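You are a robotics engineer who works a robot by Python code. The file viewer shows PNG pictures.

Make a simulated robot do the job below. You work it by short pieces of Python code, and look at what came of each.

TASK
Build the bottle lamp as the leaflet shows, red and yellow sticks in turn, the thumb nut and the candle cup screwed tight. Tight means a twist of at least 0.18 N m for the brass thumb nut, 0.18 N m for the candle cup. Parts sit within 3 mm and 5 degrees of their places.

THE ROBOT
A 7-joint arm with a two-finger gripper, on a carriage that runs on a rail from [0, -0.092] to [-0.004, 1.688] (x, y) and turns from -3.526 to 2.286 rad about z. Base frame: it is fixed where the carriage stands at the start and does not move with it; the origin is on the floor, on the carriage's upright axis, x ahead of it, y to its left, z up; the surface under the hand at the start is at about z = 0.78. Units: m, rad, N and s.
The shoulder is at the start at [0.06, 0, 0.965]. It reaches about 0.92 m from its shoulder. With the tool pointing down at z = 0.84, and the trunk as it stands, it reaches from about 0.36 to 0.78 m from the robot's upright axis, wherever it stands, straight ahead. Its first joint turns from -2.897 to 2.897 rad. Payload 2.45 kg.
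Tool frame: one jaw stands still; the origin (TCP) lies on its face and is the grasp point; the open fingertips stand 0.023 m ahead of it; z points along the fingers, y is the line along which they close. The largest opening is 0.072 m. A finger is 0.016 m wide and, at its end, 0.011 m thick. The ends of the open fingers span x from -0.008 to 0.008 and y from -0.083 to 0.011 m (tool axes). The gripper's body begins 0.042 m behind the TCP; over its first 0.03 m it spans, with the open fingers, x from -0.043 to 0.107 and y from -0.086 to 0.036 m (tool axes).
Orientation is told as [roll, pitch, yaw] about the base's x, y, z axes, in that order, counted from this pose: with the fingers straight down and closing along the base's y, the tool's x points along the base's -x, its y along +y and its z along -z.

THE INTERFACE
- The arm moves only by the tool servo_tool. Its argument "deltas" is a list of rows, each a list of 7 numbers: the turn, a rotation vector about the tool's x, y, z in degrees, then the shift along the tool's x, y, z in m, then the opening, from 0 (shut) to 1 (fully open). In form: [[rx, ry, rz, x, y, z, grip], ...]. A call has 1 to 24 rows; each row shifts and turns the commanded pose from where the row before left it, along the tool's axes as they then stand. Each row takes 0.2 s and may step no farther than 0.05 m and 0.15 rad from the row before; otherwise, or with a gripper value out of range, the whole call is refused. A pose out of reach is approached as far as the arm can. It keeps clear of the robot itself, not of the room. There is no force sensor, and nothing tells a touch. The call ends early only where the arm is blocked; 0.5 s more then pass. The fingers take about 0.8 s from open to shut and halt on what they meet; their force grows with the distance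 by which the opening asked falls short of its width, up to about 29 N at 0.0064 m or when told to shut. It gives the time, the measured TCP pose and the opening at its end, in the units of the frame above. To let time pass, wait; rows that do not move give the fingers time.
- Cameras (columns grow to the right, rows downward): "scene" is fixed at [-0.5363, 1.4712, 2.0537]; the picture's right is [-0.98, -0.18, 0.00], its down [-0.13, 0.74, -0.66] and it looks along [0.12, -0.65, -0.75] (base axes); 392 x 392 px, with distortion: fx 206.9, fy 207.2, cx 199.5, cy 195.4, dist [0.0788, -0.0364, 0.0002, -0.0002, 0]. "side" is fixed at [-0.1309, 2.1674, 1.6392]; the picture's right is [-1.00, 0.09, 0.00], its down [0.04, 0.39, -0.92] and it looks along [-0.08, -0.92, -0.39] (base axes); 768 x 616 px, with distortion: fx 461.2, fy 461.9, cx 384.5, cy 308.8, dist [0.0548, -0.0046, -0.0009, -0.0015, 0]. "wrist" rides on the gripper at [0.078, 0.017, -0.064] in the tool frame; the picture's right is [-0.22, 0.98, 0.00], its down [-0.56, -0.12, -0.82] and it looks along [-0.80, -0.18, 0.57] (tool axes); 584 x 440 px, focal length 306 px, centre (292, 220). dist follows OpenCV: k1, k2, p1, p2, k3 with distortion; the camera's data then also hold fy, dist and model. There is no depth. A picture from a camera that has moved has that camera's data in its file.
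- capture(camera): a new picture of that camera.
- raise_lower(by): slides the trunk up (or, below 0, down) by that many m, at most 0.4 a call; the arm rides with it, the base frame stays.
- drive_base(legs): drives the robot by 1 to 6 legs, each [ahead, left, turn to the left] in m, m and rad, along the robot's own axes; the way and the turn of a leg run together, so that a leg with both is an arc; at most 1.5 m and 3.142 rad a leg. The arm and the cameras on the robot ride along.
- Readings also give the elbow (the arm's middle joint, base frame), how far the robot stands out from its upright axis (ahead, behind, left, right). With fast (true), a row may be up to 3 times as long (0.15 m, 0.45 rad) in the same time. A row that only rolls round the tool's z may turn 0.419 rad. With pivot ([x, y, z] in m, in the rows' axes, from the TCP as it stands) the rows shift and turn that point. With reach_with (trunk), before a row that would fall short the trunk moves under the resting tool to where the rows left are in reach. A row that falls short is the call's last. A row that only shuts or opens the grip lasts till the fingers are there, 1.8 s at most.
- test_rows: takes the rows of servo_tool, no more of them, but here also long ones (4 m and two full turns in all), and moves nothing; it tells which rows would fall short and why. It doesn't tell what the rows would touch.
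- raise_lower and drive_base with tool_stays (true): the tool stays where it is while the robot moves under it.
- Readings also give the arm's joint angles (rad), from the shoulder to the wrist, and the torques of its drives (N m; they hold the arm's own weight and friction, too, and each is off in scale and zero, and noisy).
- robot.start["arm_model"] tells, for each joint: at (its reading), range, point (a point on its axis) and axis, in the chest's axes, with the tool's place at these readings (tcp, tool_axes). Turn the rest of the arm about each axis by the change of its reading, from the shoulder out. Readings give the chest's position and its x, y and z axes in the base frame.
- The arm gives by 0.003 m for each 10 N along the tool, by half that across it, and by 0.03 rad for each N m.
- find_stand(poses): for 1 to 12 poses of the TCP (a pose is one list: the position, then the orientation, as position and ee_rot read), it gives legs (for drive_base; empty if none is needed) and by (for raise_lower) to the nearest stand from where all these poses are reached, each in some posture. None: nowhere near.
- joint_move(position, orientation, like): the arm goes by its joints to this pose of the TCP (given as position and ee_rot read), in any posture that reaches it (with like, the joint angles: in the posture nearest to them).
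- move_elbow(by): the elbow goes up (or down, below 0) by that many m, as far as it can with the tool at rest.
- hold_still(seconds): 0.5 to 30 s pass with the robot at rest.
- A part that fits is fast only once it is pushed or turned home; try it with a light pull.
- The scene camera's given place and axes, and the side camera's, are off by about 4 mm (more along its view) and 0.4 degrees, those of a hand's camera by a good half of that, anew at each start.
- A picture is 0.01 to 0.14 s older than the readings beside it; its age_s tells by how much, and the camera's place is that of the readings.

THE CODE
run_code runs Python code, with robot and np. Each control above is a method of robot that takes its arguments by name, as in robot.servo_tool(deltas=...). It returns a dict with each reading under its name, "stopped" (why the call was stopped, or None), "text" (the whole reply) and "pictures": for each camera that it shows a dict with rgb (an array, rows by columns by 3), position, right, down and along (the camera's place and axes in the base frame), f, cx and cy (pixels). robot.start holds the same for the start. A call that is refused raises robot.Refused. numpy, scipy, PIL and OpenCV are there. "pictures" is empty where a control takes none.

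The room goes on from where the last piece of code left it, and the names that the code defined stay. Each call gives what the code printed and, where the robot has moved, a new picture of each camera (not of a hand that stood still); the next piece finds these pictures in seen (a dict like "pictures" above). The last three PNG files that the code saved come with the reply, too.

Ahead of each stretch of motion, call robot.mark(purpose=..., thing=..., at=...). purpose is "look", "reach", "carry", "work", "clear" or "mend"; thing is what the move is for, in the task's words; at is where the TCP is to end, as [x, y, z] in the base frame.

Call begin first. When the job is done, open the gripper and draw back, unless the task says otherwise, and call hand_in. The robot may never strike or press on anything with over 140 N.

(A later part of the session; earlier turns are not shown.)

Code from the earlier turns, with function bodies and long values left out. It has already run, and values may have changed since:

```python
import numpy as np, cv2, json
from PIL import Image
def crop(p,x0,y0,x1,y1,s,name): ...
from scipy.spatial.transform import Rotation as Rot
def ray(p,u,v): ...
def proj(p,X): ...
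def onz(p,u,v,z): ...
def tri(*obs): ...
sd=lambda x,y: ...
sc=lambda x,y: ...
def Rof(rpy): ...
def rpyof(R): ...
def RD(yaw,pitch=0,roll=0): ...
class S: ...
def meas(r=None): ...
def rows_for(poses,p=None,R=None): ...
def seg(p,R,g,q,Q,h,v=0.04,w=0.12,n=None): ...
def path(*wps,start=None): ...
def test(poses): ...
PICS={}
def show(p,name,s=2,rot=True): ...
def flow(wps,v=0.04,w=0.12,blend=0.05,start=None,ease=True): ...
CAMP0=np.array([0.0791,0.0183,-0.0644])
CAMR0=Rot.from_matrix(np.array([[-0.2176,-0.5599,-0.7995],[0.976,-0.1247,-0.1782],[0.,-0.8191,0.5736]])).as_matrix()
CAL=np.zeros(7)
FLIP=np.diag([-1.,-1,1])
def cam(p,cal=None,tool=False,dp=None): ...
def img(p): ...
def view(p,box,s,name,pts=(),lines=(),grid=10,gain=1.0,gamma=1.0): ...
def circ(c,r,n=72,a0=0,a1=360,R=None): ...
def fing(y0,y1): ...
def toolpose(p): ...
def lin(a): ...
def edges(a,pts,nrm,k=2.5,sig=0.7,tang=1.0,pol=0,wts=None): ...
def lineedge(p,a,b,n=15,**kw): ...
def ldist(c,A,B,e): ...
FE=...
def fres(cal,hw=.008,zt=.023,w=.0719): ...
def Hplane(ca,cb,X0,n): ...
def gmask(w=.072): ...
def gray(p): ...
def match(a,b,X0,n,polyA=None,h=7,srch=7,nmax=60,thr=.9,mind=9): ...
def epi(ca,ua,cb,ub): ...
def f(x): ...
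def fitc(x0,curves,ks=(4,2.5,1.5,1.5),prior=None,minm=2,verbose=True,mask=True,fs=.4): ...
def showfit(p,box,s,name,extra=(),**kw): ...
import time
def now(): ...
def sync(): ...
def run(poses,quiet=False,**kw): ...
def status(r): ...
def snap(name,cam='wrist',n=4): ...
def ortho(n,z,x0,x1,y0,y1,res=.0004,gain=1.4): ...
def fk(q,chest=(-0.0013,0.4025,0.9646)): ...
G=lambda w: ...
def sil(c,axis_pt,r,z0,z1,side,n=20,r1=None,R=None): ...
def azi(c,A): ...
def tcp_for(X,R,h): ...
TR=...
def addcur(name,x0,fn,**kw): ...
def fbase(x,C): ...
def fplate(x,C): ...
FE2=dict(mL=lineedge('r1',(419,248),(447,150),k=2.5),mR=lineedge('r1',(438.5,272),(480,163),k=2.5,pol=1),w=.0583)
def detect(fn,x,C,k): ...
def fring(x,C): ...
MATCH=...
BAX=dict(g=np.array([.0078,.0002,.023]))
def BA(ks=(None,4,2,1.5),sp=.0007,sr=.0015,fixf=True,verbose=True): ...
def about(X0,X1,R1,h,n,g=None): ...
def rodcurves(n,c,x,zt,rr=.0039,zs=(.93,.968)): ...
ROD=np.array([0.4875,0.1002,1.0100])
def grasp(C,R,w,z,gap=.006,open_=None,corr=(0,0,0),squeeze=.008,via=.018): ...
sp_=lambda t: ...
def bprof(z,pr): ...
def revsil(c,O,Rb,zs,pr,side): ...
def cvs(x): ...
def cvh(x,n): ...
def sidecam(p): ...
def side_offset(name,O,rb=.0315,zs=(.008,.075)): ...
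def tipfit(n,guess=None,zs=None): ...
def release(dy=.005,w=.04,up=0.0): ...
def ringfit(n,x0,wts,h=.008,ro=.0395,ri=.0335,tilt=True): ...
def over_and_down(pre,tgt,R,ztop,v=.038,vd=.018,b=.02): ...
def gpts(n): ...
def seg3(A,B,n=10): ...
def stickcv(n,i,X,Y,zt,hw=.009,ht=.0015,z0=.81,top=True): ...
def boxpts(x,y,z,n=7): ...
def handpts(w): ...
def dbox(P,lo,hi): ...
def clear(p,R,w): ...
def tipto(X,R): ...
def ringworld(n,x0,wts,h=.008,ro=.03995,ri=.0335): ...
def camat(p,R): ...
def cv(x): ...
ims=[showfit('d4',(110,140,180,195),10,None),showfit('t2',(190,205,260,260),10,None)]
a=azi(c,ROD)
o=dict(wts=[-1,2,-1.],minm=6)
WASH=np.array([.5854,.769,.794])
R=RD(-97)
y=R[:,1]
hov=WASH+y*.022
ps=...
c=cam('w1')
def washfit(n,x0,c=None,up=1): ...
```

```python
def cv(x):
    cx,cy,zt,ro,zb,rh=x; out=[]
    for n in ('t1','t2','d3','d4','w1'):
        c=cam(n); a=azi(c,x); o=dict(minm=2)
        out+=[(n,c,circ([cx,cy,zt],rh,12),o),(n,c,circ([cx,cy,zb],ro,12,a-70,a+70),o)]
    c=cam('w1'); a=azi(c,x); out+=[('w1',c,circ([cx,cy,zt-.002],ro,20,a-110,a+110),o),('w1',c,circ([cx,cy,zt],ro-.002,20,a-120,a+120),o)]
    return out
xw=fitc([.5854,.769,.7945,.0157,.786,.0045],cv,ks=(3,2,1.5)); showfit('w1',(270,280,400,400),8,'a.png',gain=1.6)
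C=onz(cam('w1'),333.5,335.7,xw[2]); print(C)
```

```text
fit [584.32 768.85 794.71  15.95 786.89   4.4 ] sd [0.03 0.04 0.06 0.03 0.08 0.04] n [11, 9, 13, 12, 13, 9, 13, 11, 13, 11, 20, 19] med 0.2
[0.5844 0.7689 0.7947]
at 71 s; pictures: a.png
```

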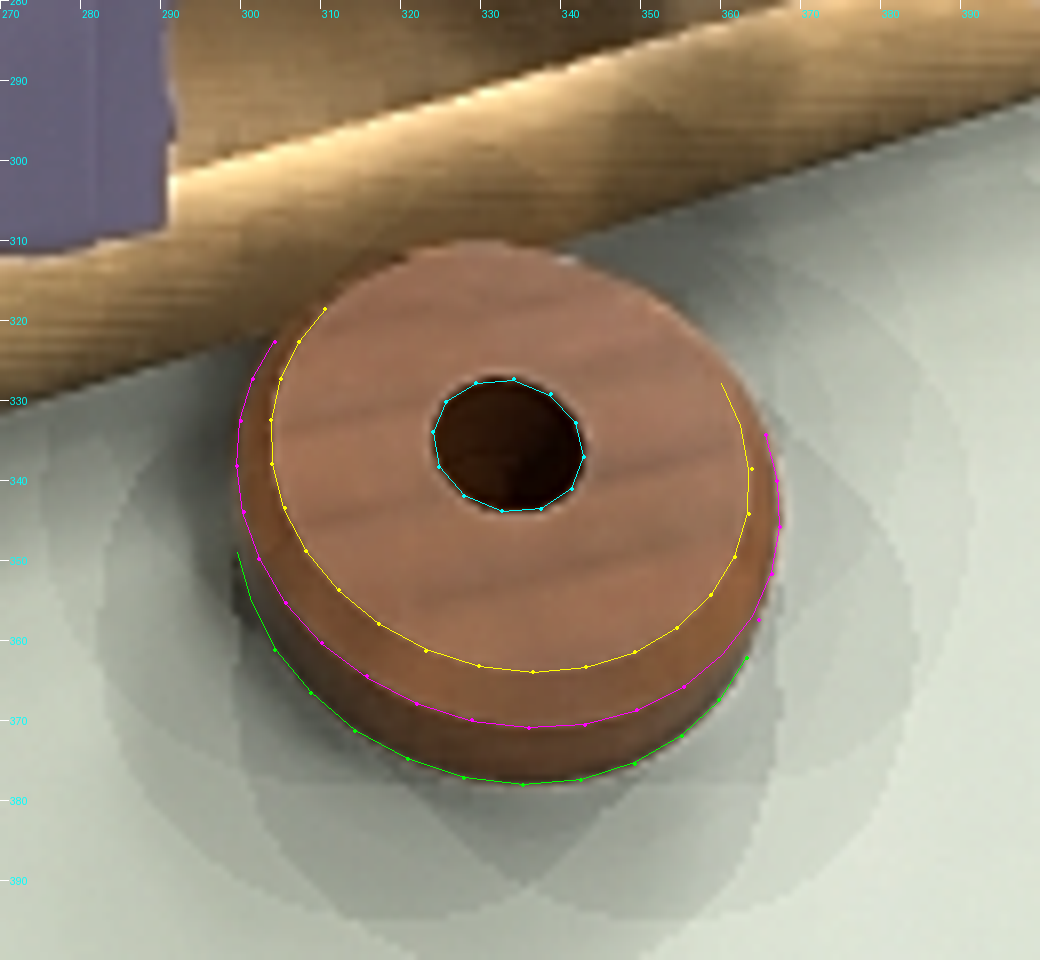

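```python
WASH=np.array([.5844,.7689,.7947])
r=run(grasp(WASH,R,.032,.8075,gap=.006,open_=.046,via=.02,corr=(.0014,0,-.0004)))
p=snap('w2'); ct=cam('w2',tool=True)
def washtool(n,x0):
    def cv(x):
        Rr=Rot.from_rotvec([x[3],x[4],0]).as_matrix(); a=azi(ct,x); o=dict(minm=2); T=x[:3]; d=Rr[:,2]
        return [(n,ct,circ(T,.0044,20,R=Rr),o),(n,ct,circ(T+d*.002,.01595,20,a-100,a+100,R=Rr),o),(n,ct,circ(T+d*.0078,.01595,16,a-70,a+70,R=Rr),o),(n,ct,circ(T,.01395,36,R=Rr),o)]
    return fitc([*x0,0,0],cv,ks=(4,2,1.5),prior=lambda x:np.r_[x[3:5]/.02])
q=onz(ct,327,266,.0128); print(q)
xh=washtool('w2',[0,-.016,.0128]); showfit('w2',(270,220,400,330),8,'a.png',gain=1.6)
```

```text
t 73.7 stop None p [0.5992 0.766  0.807 ] rpy [ -0.09  -0.05 -97.03] w 0.0323 | err [-3.1 -0.9 -0.1] [-0.04  0.09 -0.03] | vs accumulated [-3.1 -0.9 -0.1] [-0.04  0.09 -0.03]
   q [-0.864, 1.094, -0.583, 1.161, 0.257, 1.236, 1.595] tau [0.47, -28.29, -3.66, -6.44, -0.02, 0.06, 0.0] chest z 0.9652
[-0.0009 -0.0151  0.0128]
fit [  0.98 -15.78  12.89 -11.84   5.47] sd [0.2  0.1  0.23 6.2  4.48] n [21, 10, 11, 21] med 0.11
at 74 s; pictures: scene, wrist, side, a.png
```

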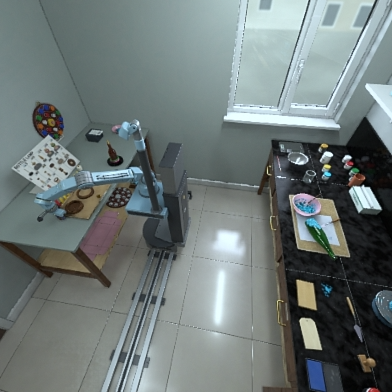

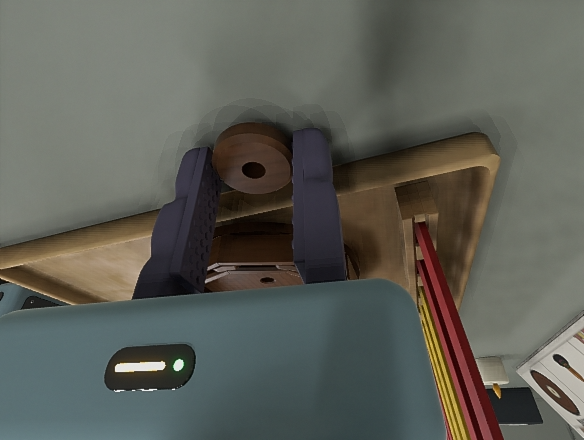

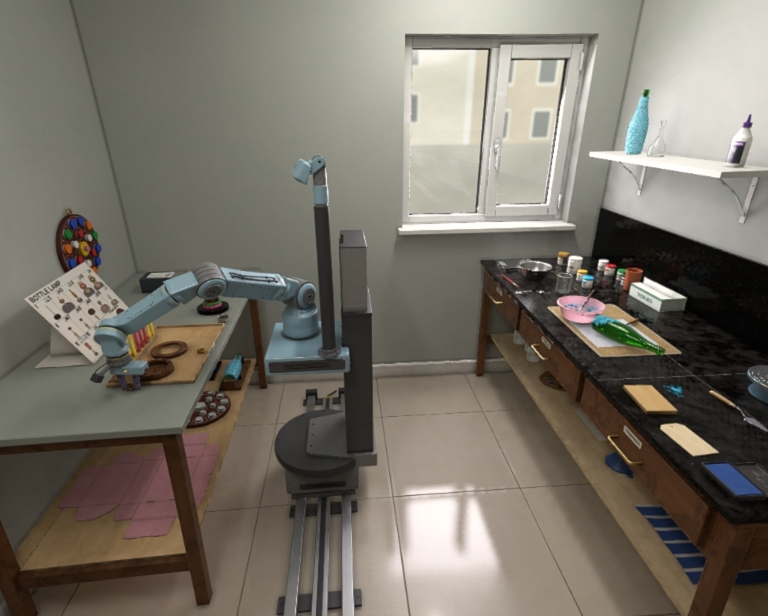

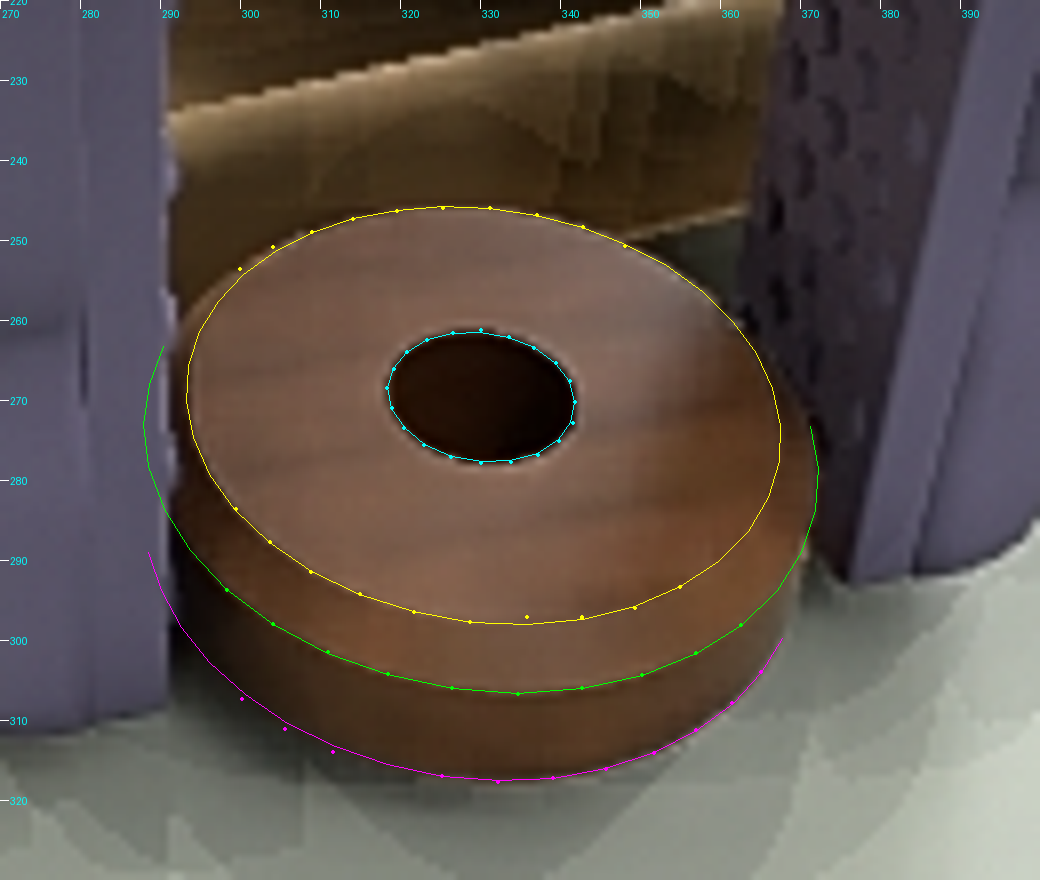

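```python
def solve(PAR,blocks,free,iters=6,cov=False):
    idx={};n=0
    for k in free: idx[k]=slice(n,n+len(PAR[k])); n+=len(PAR[k])
    lam=1e-6
    def cost(): return sum((np.asarray(f(*[PAR[k] for k in ks]))**2).sum() for ks,f in blocks)
    for it in range(iters):
        Hh=np.zeros((n,n)); g=np.zeros(n); c0=0
        for ks,f in blocks:
            vals=[PAR[k].copy() for k in ks]; r0=np.asarray(f(*vals)); c0+=(r0**2).sum(); cols=[];J=[]
            if len(r0)==0: continue
            for i,k in enumerate(ks):
                if k not in idx: continue
                for j in range(len(vals[i])):
                    vals[i][j]+=1e-6; J.append((np.asarray(f(*vals))-r0)/1e-6); vals[i][j]-=1e-6; cols.append(idx[k].start+j)
            if cols: J=np.array(J); Hh[np.ix_(cols,cols)]+=J@J.T; g[cols]+=J@r0
        old={k:PAR[k].copy() for k in free}
        for tr in range(6):
            d=-np.linalg.solve(Hh+lam*np.diag(np.diag(Hh))+np.eye(n)*1.0,g)
            for k in free: PAR[k]=old[k]+d[idx[k]]
            if cost()<=c0+1e-9: lam=max(lam/10,1e-9); break
            lam=max(lam*30,1e-4)
        if np.abs(d).max()<5e-6: break
    Cv=np.linalg.inv(Hh+np.eye(n)); return c0,{k:np.sqrt(np.diag(Cv)[idx[k]]) for k in free}
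def rv2m(v):
    t=np.sqrt(v@v); K=np.array([[0,-v[2],v[1]],[v[2],0,-v[0]],[-v[1],v[0],0]])
    return np.eye(3)+K*(np.sinc(t/np.pi))+K@K*.5*np.sinc(t/2/np.pi)**2
TP={}
def mkcam(n,cal,dp):
    if n is None: tp,tR=np.zeros(3),np.eye(3)
    else:
        key=(n,id(PICS[n]))
        if key not in TP: TP[key]=toolpose(PICS[n])
        tp,tR=TP[key]; tp=tp+dp[:3]; tR=rv2m(dp[3:])@tR
    Rc=tR@rv2m(cal[3:6])@CAMR0@FLIP
    return dict(position=tp+tR@(CAMP0+cal[:3]),right=Rc[:,0],down=Rc[:,1],along=Rc[:,2],f=306.3,cx=292.,cy=220.)
rob=lambda r:np.sign(r)*np.sqrt(2*np.log1p(r*r/2))
def curveblock(n,obj,fn,PAR,k,sig=.3,wt=.5,tool=False):
    c=mkcam(None if tool else n,PAR['cal'],PAR.get(n)); cs=fn(PAR[obj],c)
    obs=detect(lambda x,C:[(n,X,o) for X,o in cs],None,{n:c},k)
    def f(cal,dp,x):
        c=mkcam(None if tool else n,cal,dp)
        return np.concatenate([rob((((proj(c,X)-e)*nn).sum(1))[ok]/sig)*wt for (X,o),(e,nn,ok) in zip(fn(x,c),obs)])
    f.obs=obs; f.cs=cs; f.c=c
    return (['cal',n,obj],f)
def showblock(b,box,s,name,PAR,fn,extra=(),tool=False,**kw):
    n=b[0][1]; c=mkcam(None if tool else n,PAR['cal'],PAR[n])
    return view(n,box,s,name,lines=[proj(c,X) for X,o in fn(PAR[b[0][2]],c)]+list(extra),pts=[e[ok] for e,nn,ok in b[1].obs],**kw)
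SIGDP=np.array([.0008,.0008,.0005,.001,.001,.001])
# lamp: x,y,ztip,zthread,rrod,zbase,rbase,rtip
def lampfn(tip=True,thread=True,sils=((.98,1.005),),base=((100,260),),a0=None):
    def fn(x,c):
        a=a0 if a0 is not None else azi(c,x); o=dict(mask=False); out=[]
        if tip: out.append((circ([x[0],x[1],x[2]],x[7],10,a+115,a+245),dict(mask=False,kmax=3,tang=.5)))
        if thread: out.append((circ([x[0],x[1],x[3]],x[4],8,a-40,a+40),dict(tang=.5,mask=False,kmax=3)))
        for zs in sils: out+=[(sil(c,x,x[4],*zs,s_,8),dict(mask=False,kmax=3)) for s_ in (1,-1)]
        for b0,b1 in base: out.append((circ([x[0],x[1],x[5]],x[6],max(6,int((b1-b0)/6)),a+b0,a+b1),dict(minm=8)))
        return out
    return fn
LV={'w0':dict(tip=False,thread=False,sils=()),'r1':dict(sils=((.88,.97),)),'r2':dict(sils=((.98,1.005),),base=((125,165),(190,235))),'r3':dict(tip=False,sils=((.93,.968),),base=((110,170),(190,250))),
    'r4':dict(thread=False,sils=((.93,.96),),base=((110,170),(190,250))),'r5':dict(sils=((.87,.97),(.98,1.005)),base=((90,170),(190,270))),
    'b6':dict(thread=False,sils=((.992,1.006),),base=((85,130),(230,275))),'b7':dict(sils=((.985,1.006),),base=((85,130),(230,275))),'p3':dict(tip=False,sils=((.985,1.006),),base=((85,125),(235,275))),
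    'g3':dict(sils=((.985,1.006),),base=((80,110),(215,240))),'g4':dict(sils=((.98,1.006),),base=((260,290),)),'g5':dict(sils=((.98,1.006),),base=((85,110),(250,290))),'w1':None}
PAR={'cal':CAL[:6].copy(),'lamp':np.array([.4875,.1002,1.0103,.976,.00388,.7995,.0695,.003]),'g':BAX['g'].copy()}
TR.append({'t1':(186/2.5,873/2.5),'t2':(555/2.5,577/2.5),'d4':(144.3,157.3),'w1':(333.5,335.7)})
TR[6]['w1']=(321.6,212.4)
def fingerblock():
    def f(cal,g):
        hw,rec,zt=g; c=mkcam(None,cal,None); w=.0719+rec; w2=FE2['w']+rec
        d=[ldist(c,[-hw,-w,zt],[-hw,-w,0],FE['mL']),ldist(c,[-hw,-w,zt],[hw,-w,zt],FE['mT']),ldist(c,[hw,-w,zt],[hw,-w,0],FE['mR']),ldist(c,[hw,rec,zt],[hw,rec,0],FE['fR'])+.3,ldist(c,[hw,rec,zt],[hw,.003,zt],FE['fT']),
           ldist(c,[-hw,-w2,zt],[-hw,-w2,0],FE2['mL'])*.5,ldist(c,[hw,-w2,zt],[hw,-w2,0],FE2['mR'])*.5]
        return np.r_[np.concatenate([v/np.sqrt(len(v))/.3 for v in d]),cal[:3]/.0025,cal[3:6]/np.radians(.3),(hw-.008)/.0004,(rec-.0002)/.0004,(zt-.023)/.0005]
    return (['cal','g'],f)
def dirs(c,u): d=((u[:,:1]-292)/c['f'])*c['right']+((u[:,1:]-220)/c['f'])*c['down']+c['along']; return d/np.linalg.norm(d,axis=1)[:,None]
def matchblock(a,b,u):
    def f(cal,da,db):
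        A,B_=mkcam(a,cal,da),mkcam(b,cal,db); d1,d2=dirs(A,u[:,:2]),dirs(B_,u[:,2:]); B=B_['position']-A['position']; n=np.cross(d1,d2); nn=np.linalg.norm(n,axis=1); n/=nn[:,None]
        t1=(np.cross(B,d2)*n).sum(1)/nn; t2=(np.cross(B,d1)*n).sum(1)/nn; return rob(n@B/np.hypot(t1,t2)*306/.35)
    return (['cal',a,b],f)
def fullBA(ks=(5,3,2,1.5),extra=lambda k:[]):
    MG={}
    for a,ua,b,ub in MATCH: MG.setdefault((a,b),[]).append(np.r_[ua,ub])
    names=sorted({k for t in TR for k in t}|{k for m in MG for k in m}|set(LV))
    for n in names: PAR.setdefault(n,PICS[n].get('dp',np.zeros(6)).copy())
    for i,t in enumerate(TR): PAR.setdefault(f'X{i}',tri(*[(cam(k),*v) for k,v in t.items()])[0])
    for k in ks:
        B=[fingerblock()]+[([n],lambda d:d/SIGDP) for n in names]+[matchblock(a,b,np.array(u)) for (a,b),u in MG.items()]
        for i,t in enumerate(TR):
            for n,u in t.items(): B.append((['cal',n,f'X{i}'],(lambda n,u:lambda cal,dp,X:rob((proj(mkcam(n,cal,dp),X)-u)/.35))(n,np.array(u))))
        B+=[curveblock(n,'lamp',lampfn(**kw,a0=azi(cam(n),ROD)),PAR,k) for n,kw in LV.items() if kw]; B+=extra(k)
        free=sorted({k_ for b in B for k_ in b[0]}); c,sd=solve(PAR,B,free,iters=4)
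    CAL[:6]=PAR['cal']
    for n in names: PICS[n]['dp']=PAR[n].copy()
    print('cost',c,'cal',CAL[:3]*1000,np.degrees(CAL[3:6]),'sd',sd['cal'][:3]*1000,np.degrees(sd['cal'][3:]),'g',PAR['g']*1000); print('lamp',PAR['lamp']*1000,sd['lamp']*1000)
    for n in names: print(n,(PAR[n]*1000).round(1))
t0=time.time(); fullBA(); print(time.time()-t0)
```

```text
cost 135.0565996926127 cal [ 1.087  -2.1387 -5.098 ] [-0.1184  0.1907 -0.3103] sd [0.3523 0.2898 0.5943] [0.0352 0.0548 0.0751] g [ 7.8454  0.7033 23.1742]
lamp [ 487.0166  100.9166 1011.0239  976.9353    3.8553  801.1426   68.7648    2.9076] [0.2741 0.3438 0.6064 0.6113 0.0242 1.0365 0.2774 0.1328]
b6 [ 0.7 -0.8  0.2  0.2 -0.3  0. ]
b7 [ 0.5 -0.1 -0.2 -0.5  0.2  0. ]
d1 [-0.7  0.4 -0.6  0.1  0.3  0. ]
d2 [-0.1  0.2  0.2 -0.  -0.   0. ]
d3 [-0.1 -0.1  0.  -0.1 -0.2 -0.1]
d4 [ 0.5 -0.2  0.6 -0.  -0.1  0.1]
g3 [ 1.1  0.2 -0.2  0.3 -0.2  0.2]
g4 [ 0.3  0.4  0.3  0.1  0.2 -0. ]
g5 [0.1 0.1 0.2 0.  0.8 0. ]
leaf1 [ 0.1  0.3 -0.   0.1 -0.   0. ]
p3 [-0.6  0.6 -0.4 -0.   0.  -0. ]
r1 [-0.8 -0.9  0.5 -0.3  0.6 -0.4]
r2 [ 0.4  0.3 -0.  -0.1 -0.4  0. ]
r3 [ 0.4 -0.2  0.1 -0.5 -0.3  0. ]
r4 [-0.5 -0.4 -0.4 -0.7 -0.6 -0. ]
r5 [-0.2  0.4  0.1  1.2 -0.2 -0. ]
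t1 [-0.3  0.9  0.2  0.6  0.1 -0.4]
t2 [ 0.  -1.6 -0.2 -0.2  0.2 -0.1]
w0 [-1.   0.6 -0.   0.2  0.2  0.3]
w1 [ 0.4  0.2 -0.1  0.1 -0.1  0.3]
9.61911416053772
at 74 s; pictures: none, as the robot has not moved
```

```python
ROD=PAR['lamp'][:3].copy(); ct=cam('w2',tool=True)
xh=washtool('w2',[.001,-.0158,.0127]); held=xh[:3]+[0,0,.0143]
def locate(n,ks=(5,3,2,1.5),show=None,**kw):
    PAR[n]=np.zeros(6); fn=lampfn(**kw,a0=azi(cam(n,dp=np.zeros(6)),ROD))
    for k in ks:
        b=curveblock(n,'lamp',fn,PAR,k); c,sd=solve(PAR,[b,([n],lambda d:d/np.array([.0006,.0006,.00035,.0005,.0005,.0005]))],[n],iters=4)
    PICS[n]['dp']=PAR[n].copy(); LV[n]=kw
    print('dp',(PAR[n]*1000).round(2),'sd',(sd[n][:3]*1000).round(2),'cost',round(c,1),[int(o[2].sum()) for o in b[1].obs])
    if show: showblock(b,*show,PAR,fn)
    return truepose(n)
def truepose(n):
    tp,tR=toolpose(PICS[n]); d=PICS[n].get('dp',np.zeros(6)); return tp+d[:3],rv2m(d[3:])@tR
R=RD(-35); tgt=tcp_for(ROD+[0,0,.005],R,held); print(tgt)
robot.mark(purpose='carry',thing='brown washer',at=(tgt-[0,0,.045]).tolist())
ps=over_and_down([dict(p=S.p+[-.003,0,.11],b=.04),dict(p=[.53,.33,1.05],R=RD(-55),b=.12)],tgt,R,tgt[2]+.03,v=.046,vd=.008,b=.015)
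print(len(ps),min(clear(q,Q,g*.072)[0] for q,Q,g in ps))
r=run(ps)
p=snap('w3'); tp,tR=locate('w3',tip=False,sils=((.98,.992),),base=((95,140),(220,265)),show=((240,230,420,440),5,'a.png'))
xh=washtool('w3',xh[:3]); held=xh[:3]+[0,0,.0143]; print('offset mm',(tp+tR@held-ROD)*1000)
```

```text
fit [  1.14 -15.68  12.71 -11.74   5.87] sd [0.21 0.1  0.24 6.19 4.63] n [21, 10, 11, 21] med 0.1
[0.4969 0.1131 1.043 ]
21 0.0197
t 78.3 stop None p [0.4978 0.1118 1.046 ] rpy [ -0.01   0.14 -34.95] w 0.0323 | err [ 0.9 -1.3  3. ] [0.07 0.12 0.05] | vs accumulated [ 0.9 -1.3  3. ] [0.07 0.12 0.05]
   q [0.241, 0.494, -0.515, 1.504, -0.161, 1.436, -0.597] tau [1.03, -19.42, -2.14, -7.57, -0.19, -0.08, 0.02] chest z 0.9646
dp [-0.    1.21 -0.21  0.15 -0.1  -0.01] sd [0.13 0.19 0.33] cost 8.3 [9, 8, 8, 3, 5]
fit [  0.89 -15.77  12.94 -10.65   5.62] sd [0.19 0.09 0.22 6.33 4.04] n [21, 10, 12, 21] med 0.12
offset mm [ 0.9844 -0.3249  7.5451]
at 78 s; pictures: scene, wrist, side, a.png
```

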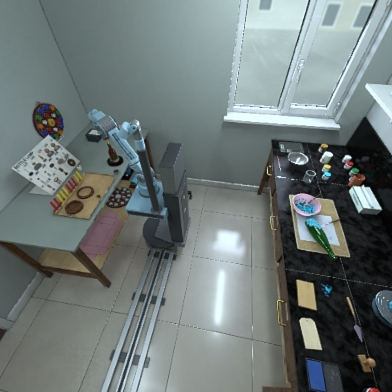

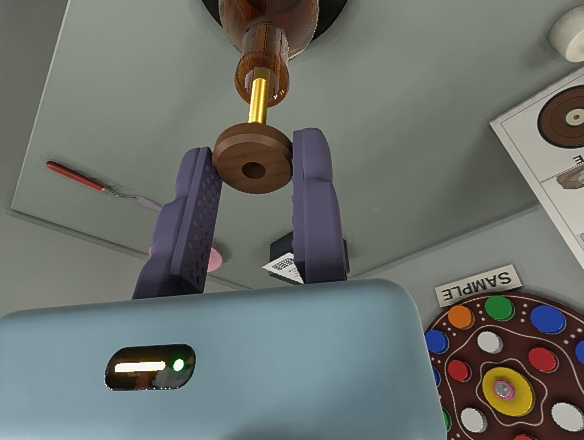

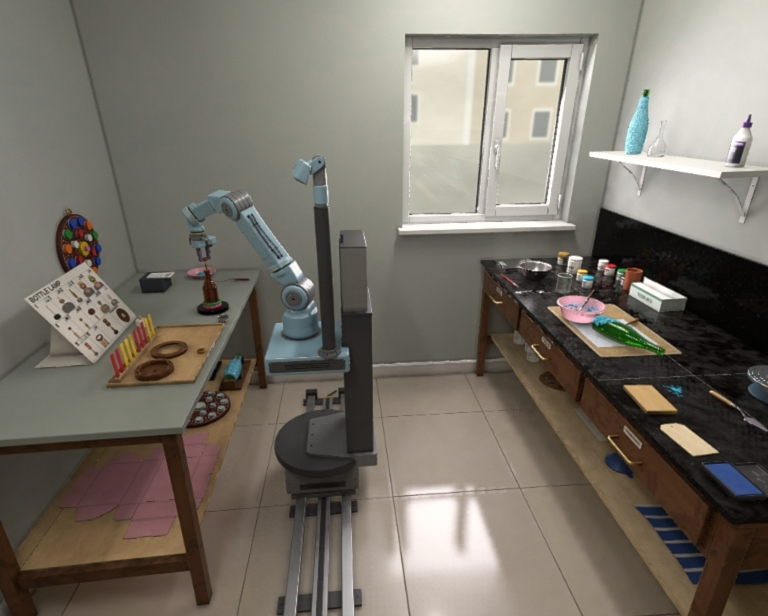

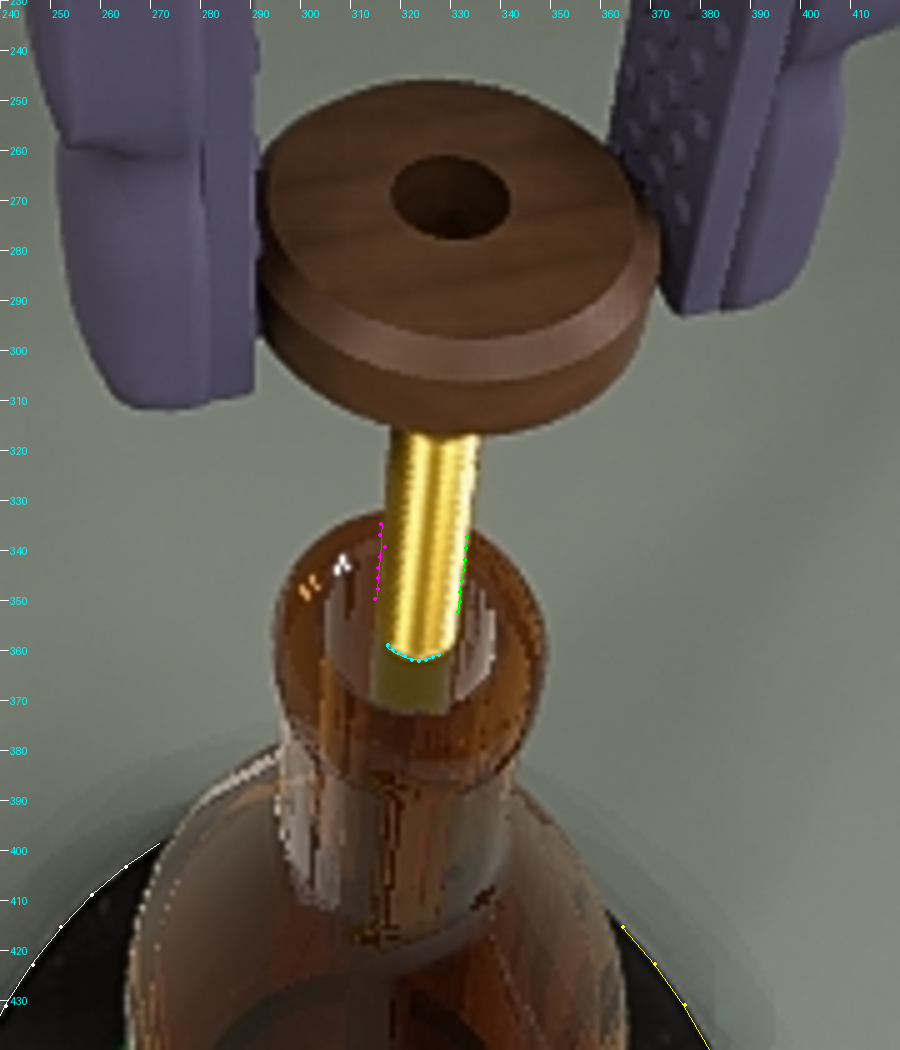

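```python
q=S.p+[-.001,.0003,0]
r=run(path(dict(p=q+[0,0,-.003],n=1),dict(p=q+[0,0,-.0135],n=4)))
p=snap('w4'); tp,tR=locate('w4',tip=False,sils=((.978,.986),),base=((95,140),(220,265)),show=((240,230,420,440),5,'a.png'))
xh=washtool('w4',xh[:3]); held=xh[:3]+[0,0,.0143]; print('offset mm',(tp+tR@held-ROD)*1000)
```

```text
t 79.4 stop None p [0.4957 0.1116 1.0323] rpy [  0.06   0.15 -34.96] w 0.0323 | err [-0.2 -1.8  2.7] [0.13 0.09 0.04] | vs accumulated [-0.2 -1.8  2.7] [0.13 0.09 0.04]
   q [0.243, 0.501, -0.511, 1.538, -0.136, 1.388, -0.586] tau [1.05, -18.84, -1.9, -7.78, -0.08, -0.06, -0.06] chest z 0.9647
dp [ 0.1   1.42 -0.21  0.18 -0.15 -0.01] sd [0.14 0.2  0.32] cost 10.6 [9, 8, 8, 4, 6]
fit [  0.9  -15.77  12.92 -10.73   5.69] sd [0.19 0.1  0.22 6.35 4.09] n [21, 10, 11, 21] med 0.11
offset mm [-0.9914 -0.2067 -6.2006]
at 79 s; pictures: scene, wrist, side, a.png
```

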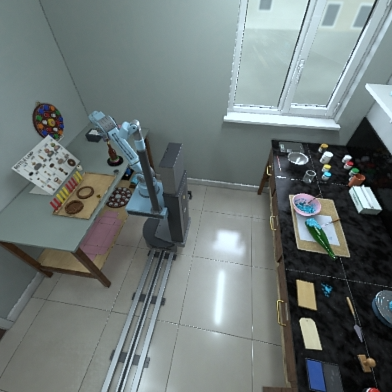

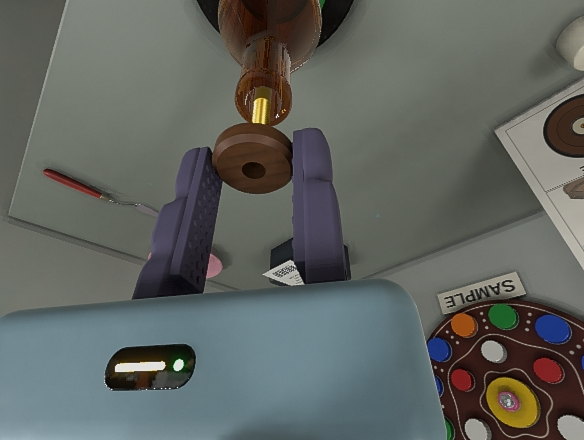

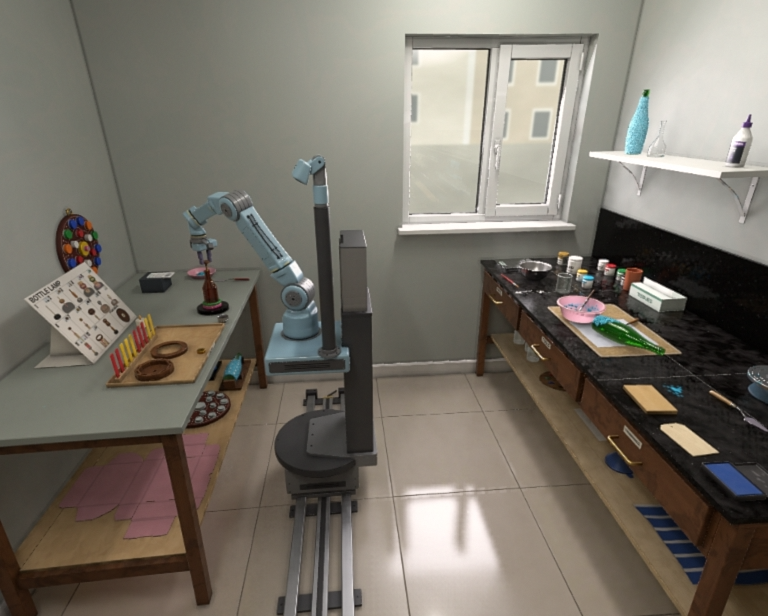

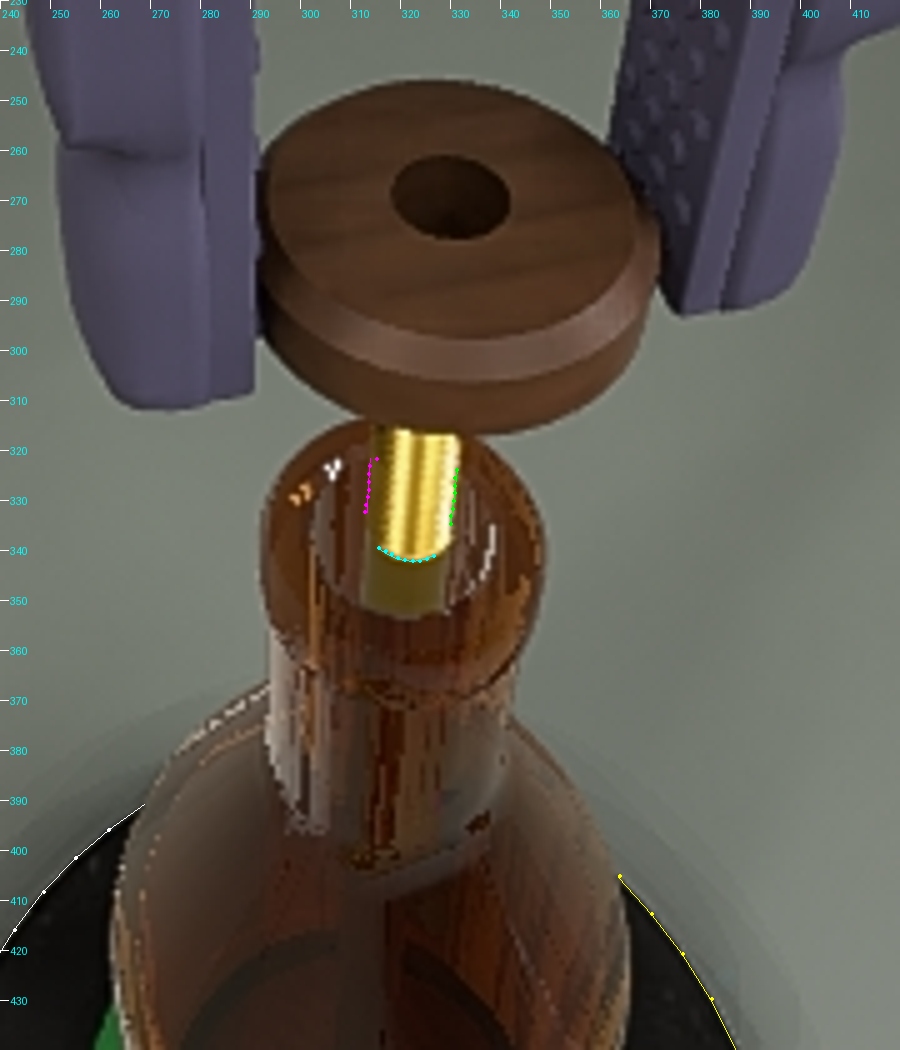

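```python
q=S.p+[.0007,.0002,0]
r=run(path(dict(p=q+[0,0,-.026],n=3),dict(p=q+[0,0,-.0375],n=4)))
p=snap('w5'); tp,tR=locate('w5',thread=False,sils=((.995,1.006),),base=((85,135),(225,275)),show=((240,150,420,440),4,'a.png'))
xh=washtool('w5',xh[:3]); print('washer top',tp+tR@xh[:3])
```

```text
t 81.2 stop None p [0.4955 0.1128 0.996 ] rpy [ -0.25  -0.15 -35.03] w 0.0323 | err [-1.1 -0.8  4. ] [-0.29  0.02 -0.03] | vs accumulated [-1.1 -0.8  4. ] [-0.29  0.02 -0.03]
   q [0.243, 0.531, -0.503, 1.602, -0.077, 1.267, -0.559] tau [0.41, -16.14, -1.56, -5.54, -0.18, -0.02, -0.01] chest z 0.9648
dp [ 0.97  0.36  0.13  0.1  -0.15  0.01] sd [0.21 0.3  0.23] cost 5.7 [11, 1, 8, 5, 8]
fit [  0.95 -15.67  12.93 -16.     8.07] sd [0.24 0.12 0.27 7.1  5.02] n [13, 10, 11, 21] med 0.13
washer top [0.4867 0.1008 0.9833]
at 81 s; pictures: scene, wrist, side, a.png
```

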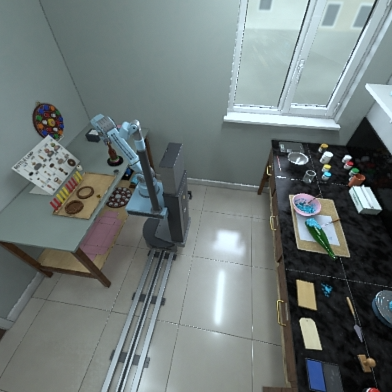

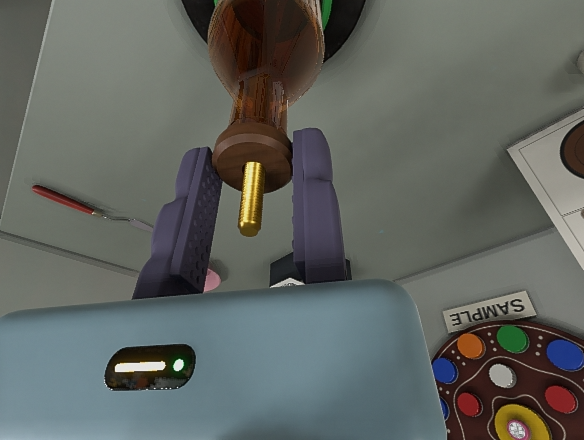

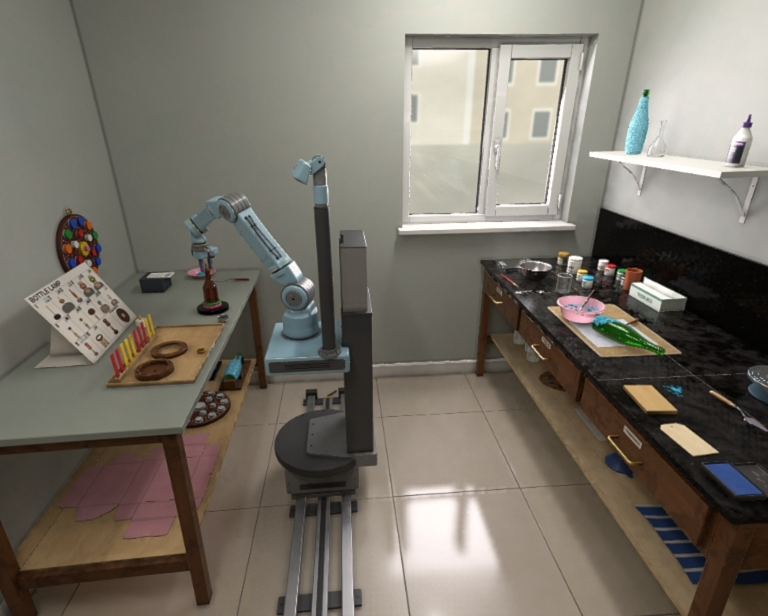

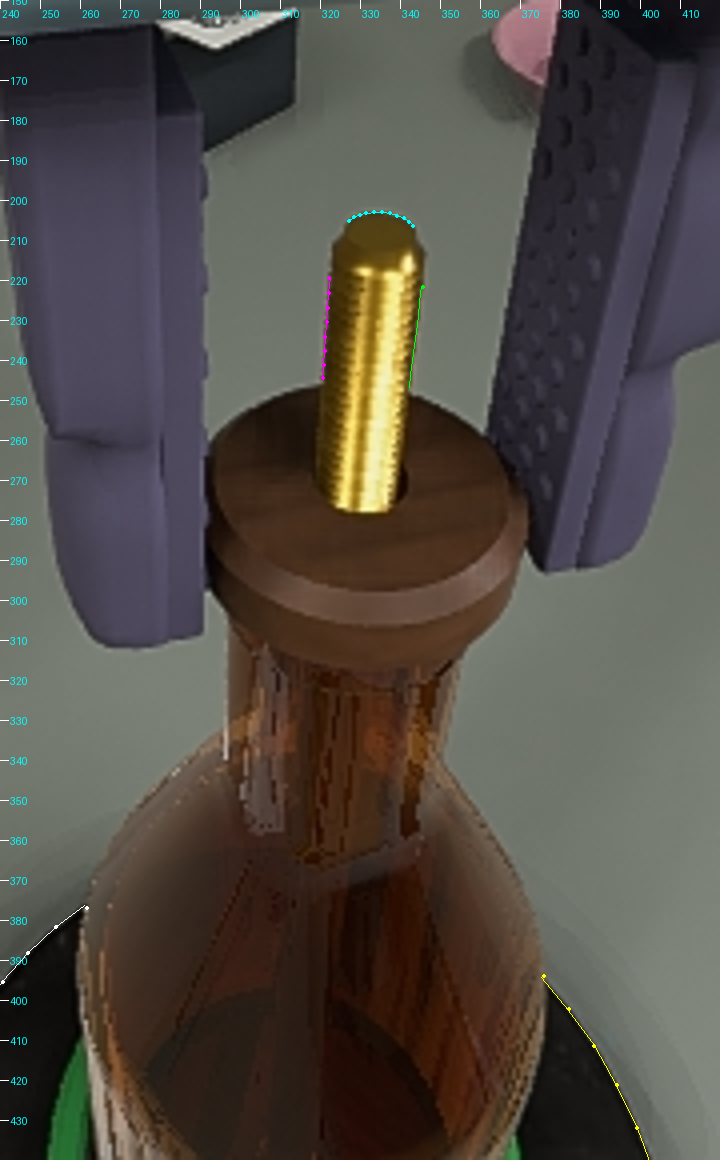

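```python
robot.mark(purpose='clear',thing='brown washer',at=[S.p[0],S.p[1],1.06])
r=run(release(.006,.044,.0025),quiet=True)
NUT=np.array([.4315,.531,.797]); R=RD(65); y=R[:,1]; hov=NUT+y*.022; hov[2]=.858
robot.mark(purpose='reach',thing='brass thumb nut',at=[*(NUT+y*.015)[:2],.811])
ps=flow([dict(p=[S.p[0],S.p[1],1.075],b=.03),dict(p=[.45,.33,1.02],R=RD(15),b=.1),dict(p=hov+[0,-.01,.06],R=R,g=G(.046),b=.035),dict(p=hov)],v=.046,w=.135)
print(len(ps)); r=run(ps)
p=snap('n1'); view('n1',(240,250,420,420),6,'a.png',pts=[proj(cam('n1'),NUT)],gain=1.3)
```

```text
17
t 86.6 stop None p [0.4137 0.5407 0.8591] rpy [-0.14  0.16 65.2 ] w 0.0459 | err [2.1 0.4 1.1] [-0.2  -0.06  0.2 ] | vs accumulated [2.1 0.4 1.1] [-0.2  -0.06  0.2 ]
   q [-0.374, 0.436, 0.0, 2.264, -0.14, 0.513, -0.888] tau [1.26, -17.16, 0.02, -4.11, -0.19, -0.09, -0.06] chest z 0.9651
at 87 s; pictures: scene, wrist, side, a.png
```

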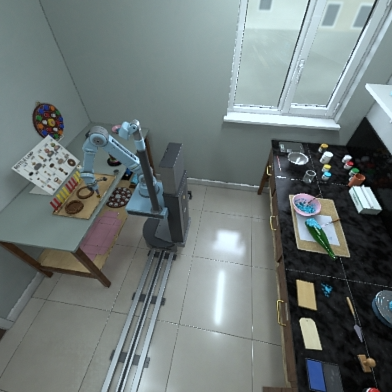

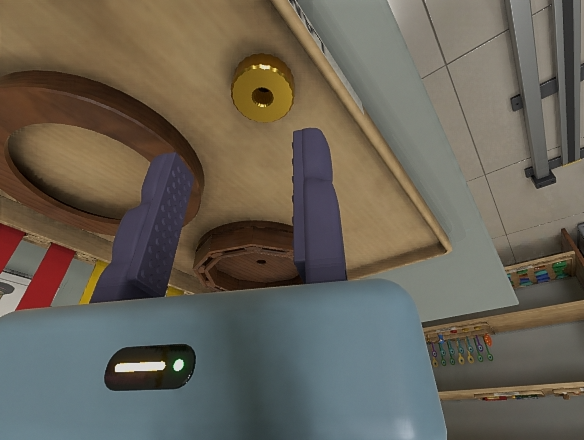

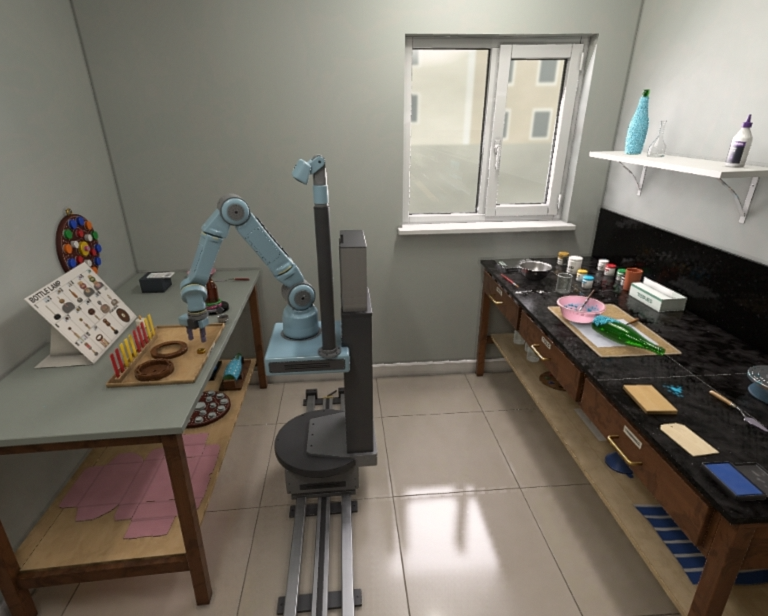

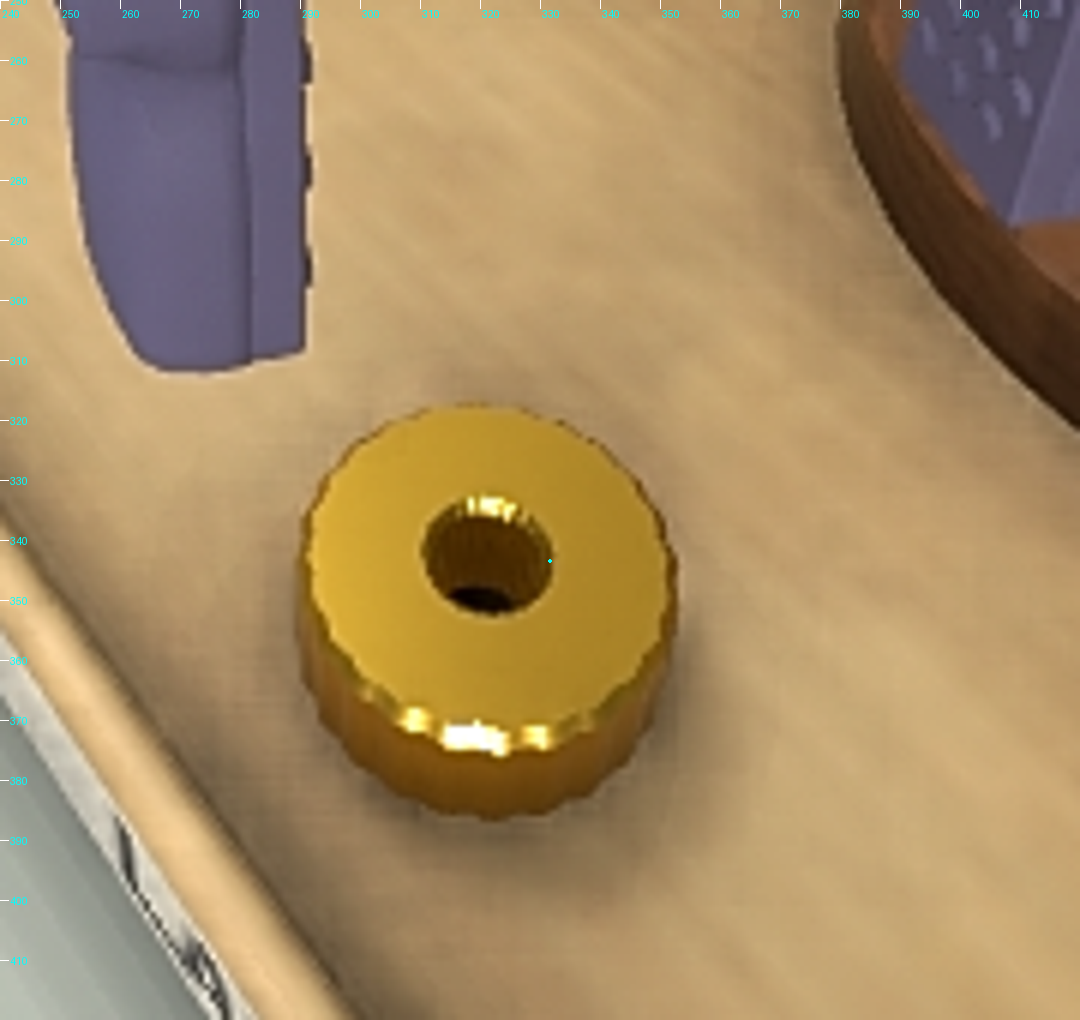

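```python
c=cam('n1'); q=onz(c,321.3,342.2,.798)
def cv(x):
    cx,cy,zt,ro,rh=x; a=azi(c,x); o=dict(minm=2)
    return [('n1',c,circ([cx,cy,zt],rh,20),o),('n1',c,circ([cx,cy,zt-.0007],ro,24,a+80,a+280),o),('n1',c,circ([cx,cy,.7867],ro,24,a-70,a+70),o)]
xn=fitc([q[0],q[1],.798,.0145,.005],cv,ks=(4,2,1.5)); showfit('n1',(270,300,370,400),9,'a.png')
im=view('n1',(200,300,320,440),6,None,grid=0); im.rotate(-125,expand=True).save('b.png')
```

```text
fit [427.48 533.96 797.92  14.93   5.09] sd [0.07 0.07 0.2  0.07 0.04] n [19, 22, 25] med 0.12
at 87 s; pictures: a.png, b.png
```

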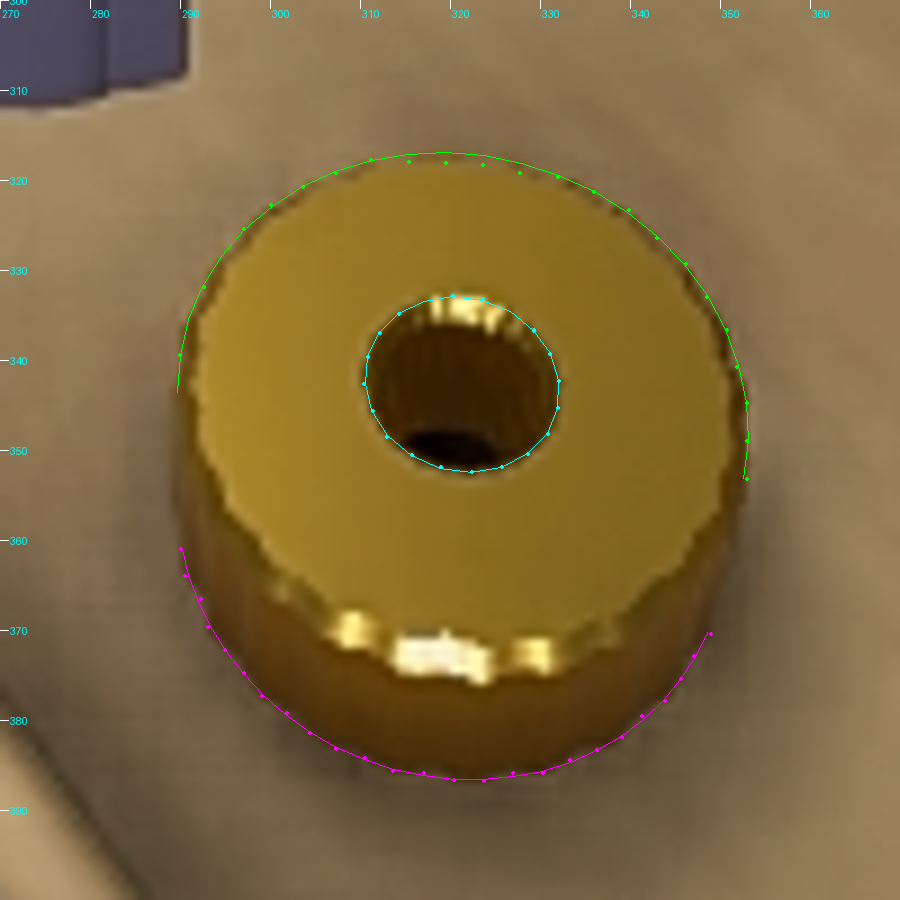

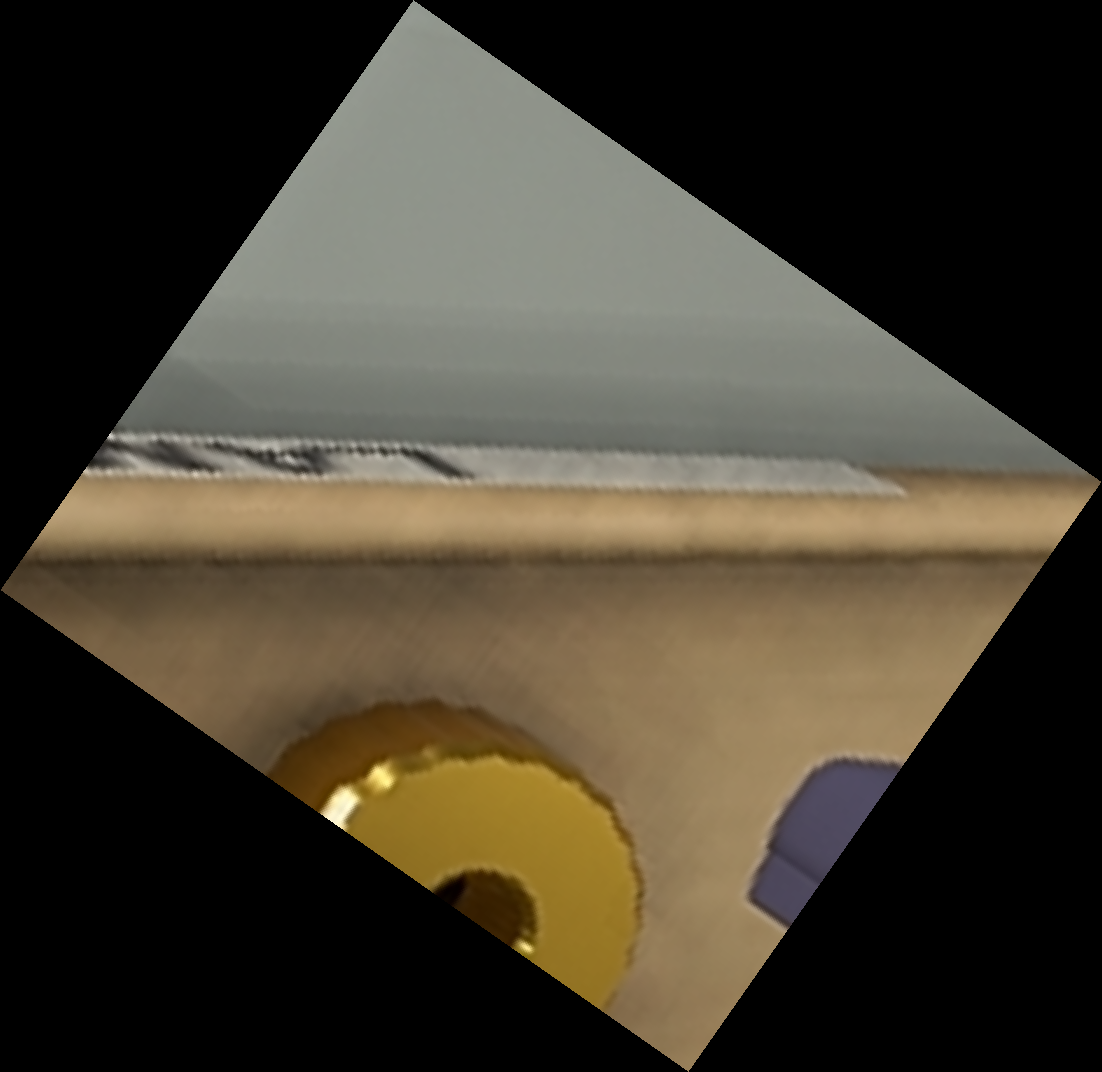

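```python
for uv in ((240,335),(270,380),(298,419)):
    print([onz(c,*uv,z)[:2] for z in (.786,.795,.80)])
for n,uv in (('d3',(400,390)),('d3',(500,367))): print(onz(cam(n),*uv,.795))
NUT=np.array([.4275,.534,.798]); 
for yaw in (65,50,40):
    R=RD(yaw); p_=NUT+R[:,1]*.0205; print(yaw,[(p_+R@[x,.012,0])[0].round(4) for x in (-.008,.008)])
view('d3',(200,330,584,440),3,'a.png',grid=20,lines=[proj(cam('d3'),seg3([x,.62,z],[x,.74,z])) for x,z in ((.398,.795),(.392,.795))])
```

```text
[array([0.4018, 0.5684]), array([0.3995, 0.5625]), array([0.3982, 0.5592])]
[array([0.4013, 0.5392]), array([0.399 , 0.5352]), array([0.3978, 0.5329])]
[array([0.4016, 0.5185]), array([0.3993, 0.5158]), array([0.3981, 0.5142])]
[0.405  0.6798 0.795 ]
[0.4048 0.6483 0.795 ]
65 [np.float64(0.4014), np.float64(0.3947)]
50 [np.float64(0.4077), np.float64(0.3975)]
40 [np.float64(0.4127), np.float64(0.4005)]
at 87 s; pictures: a.png
```

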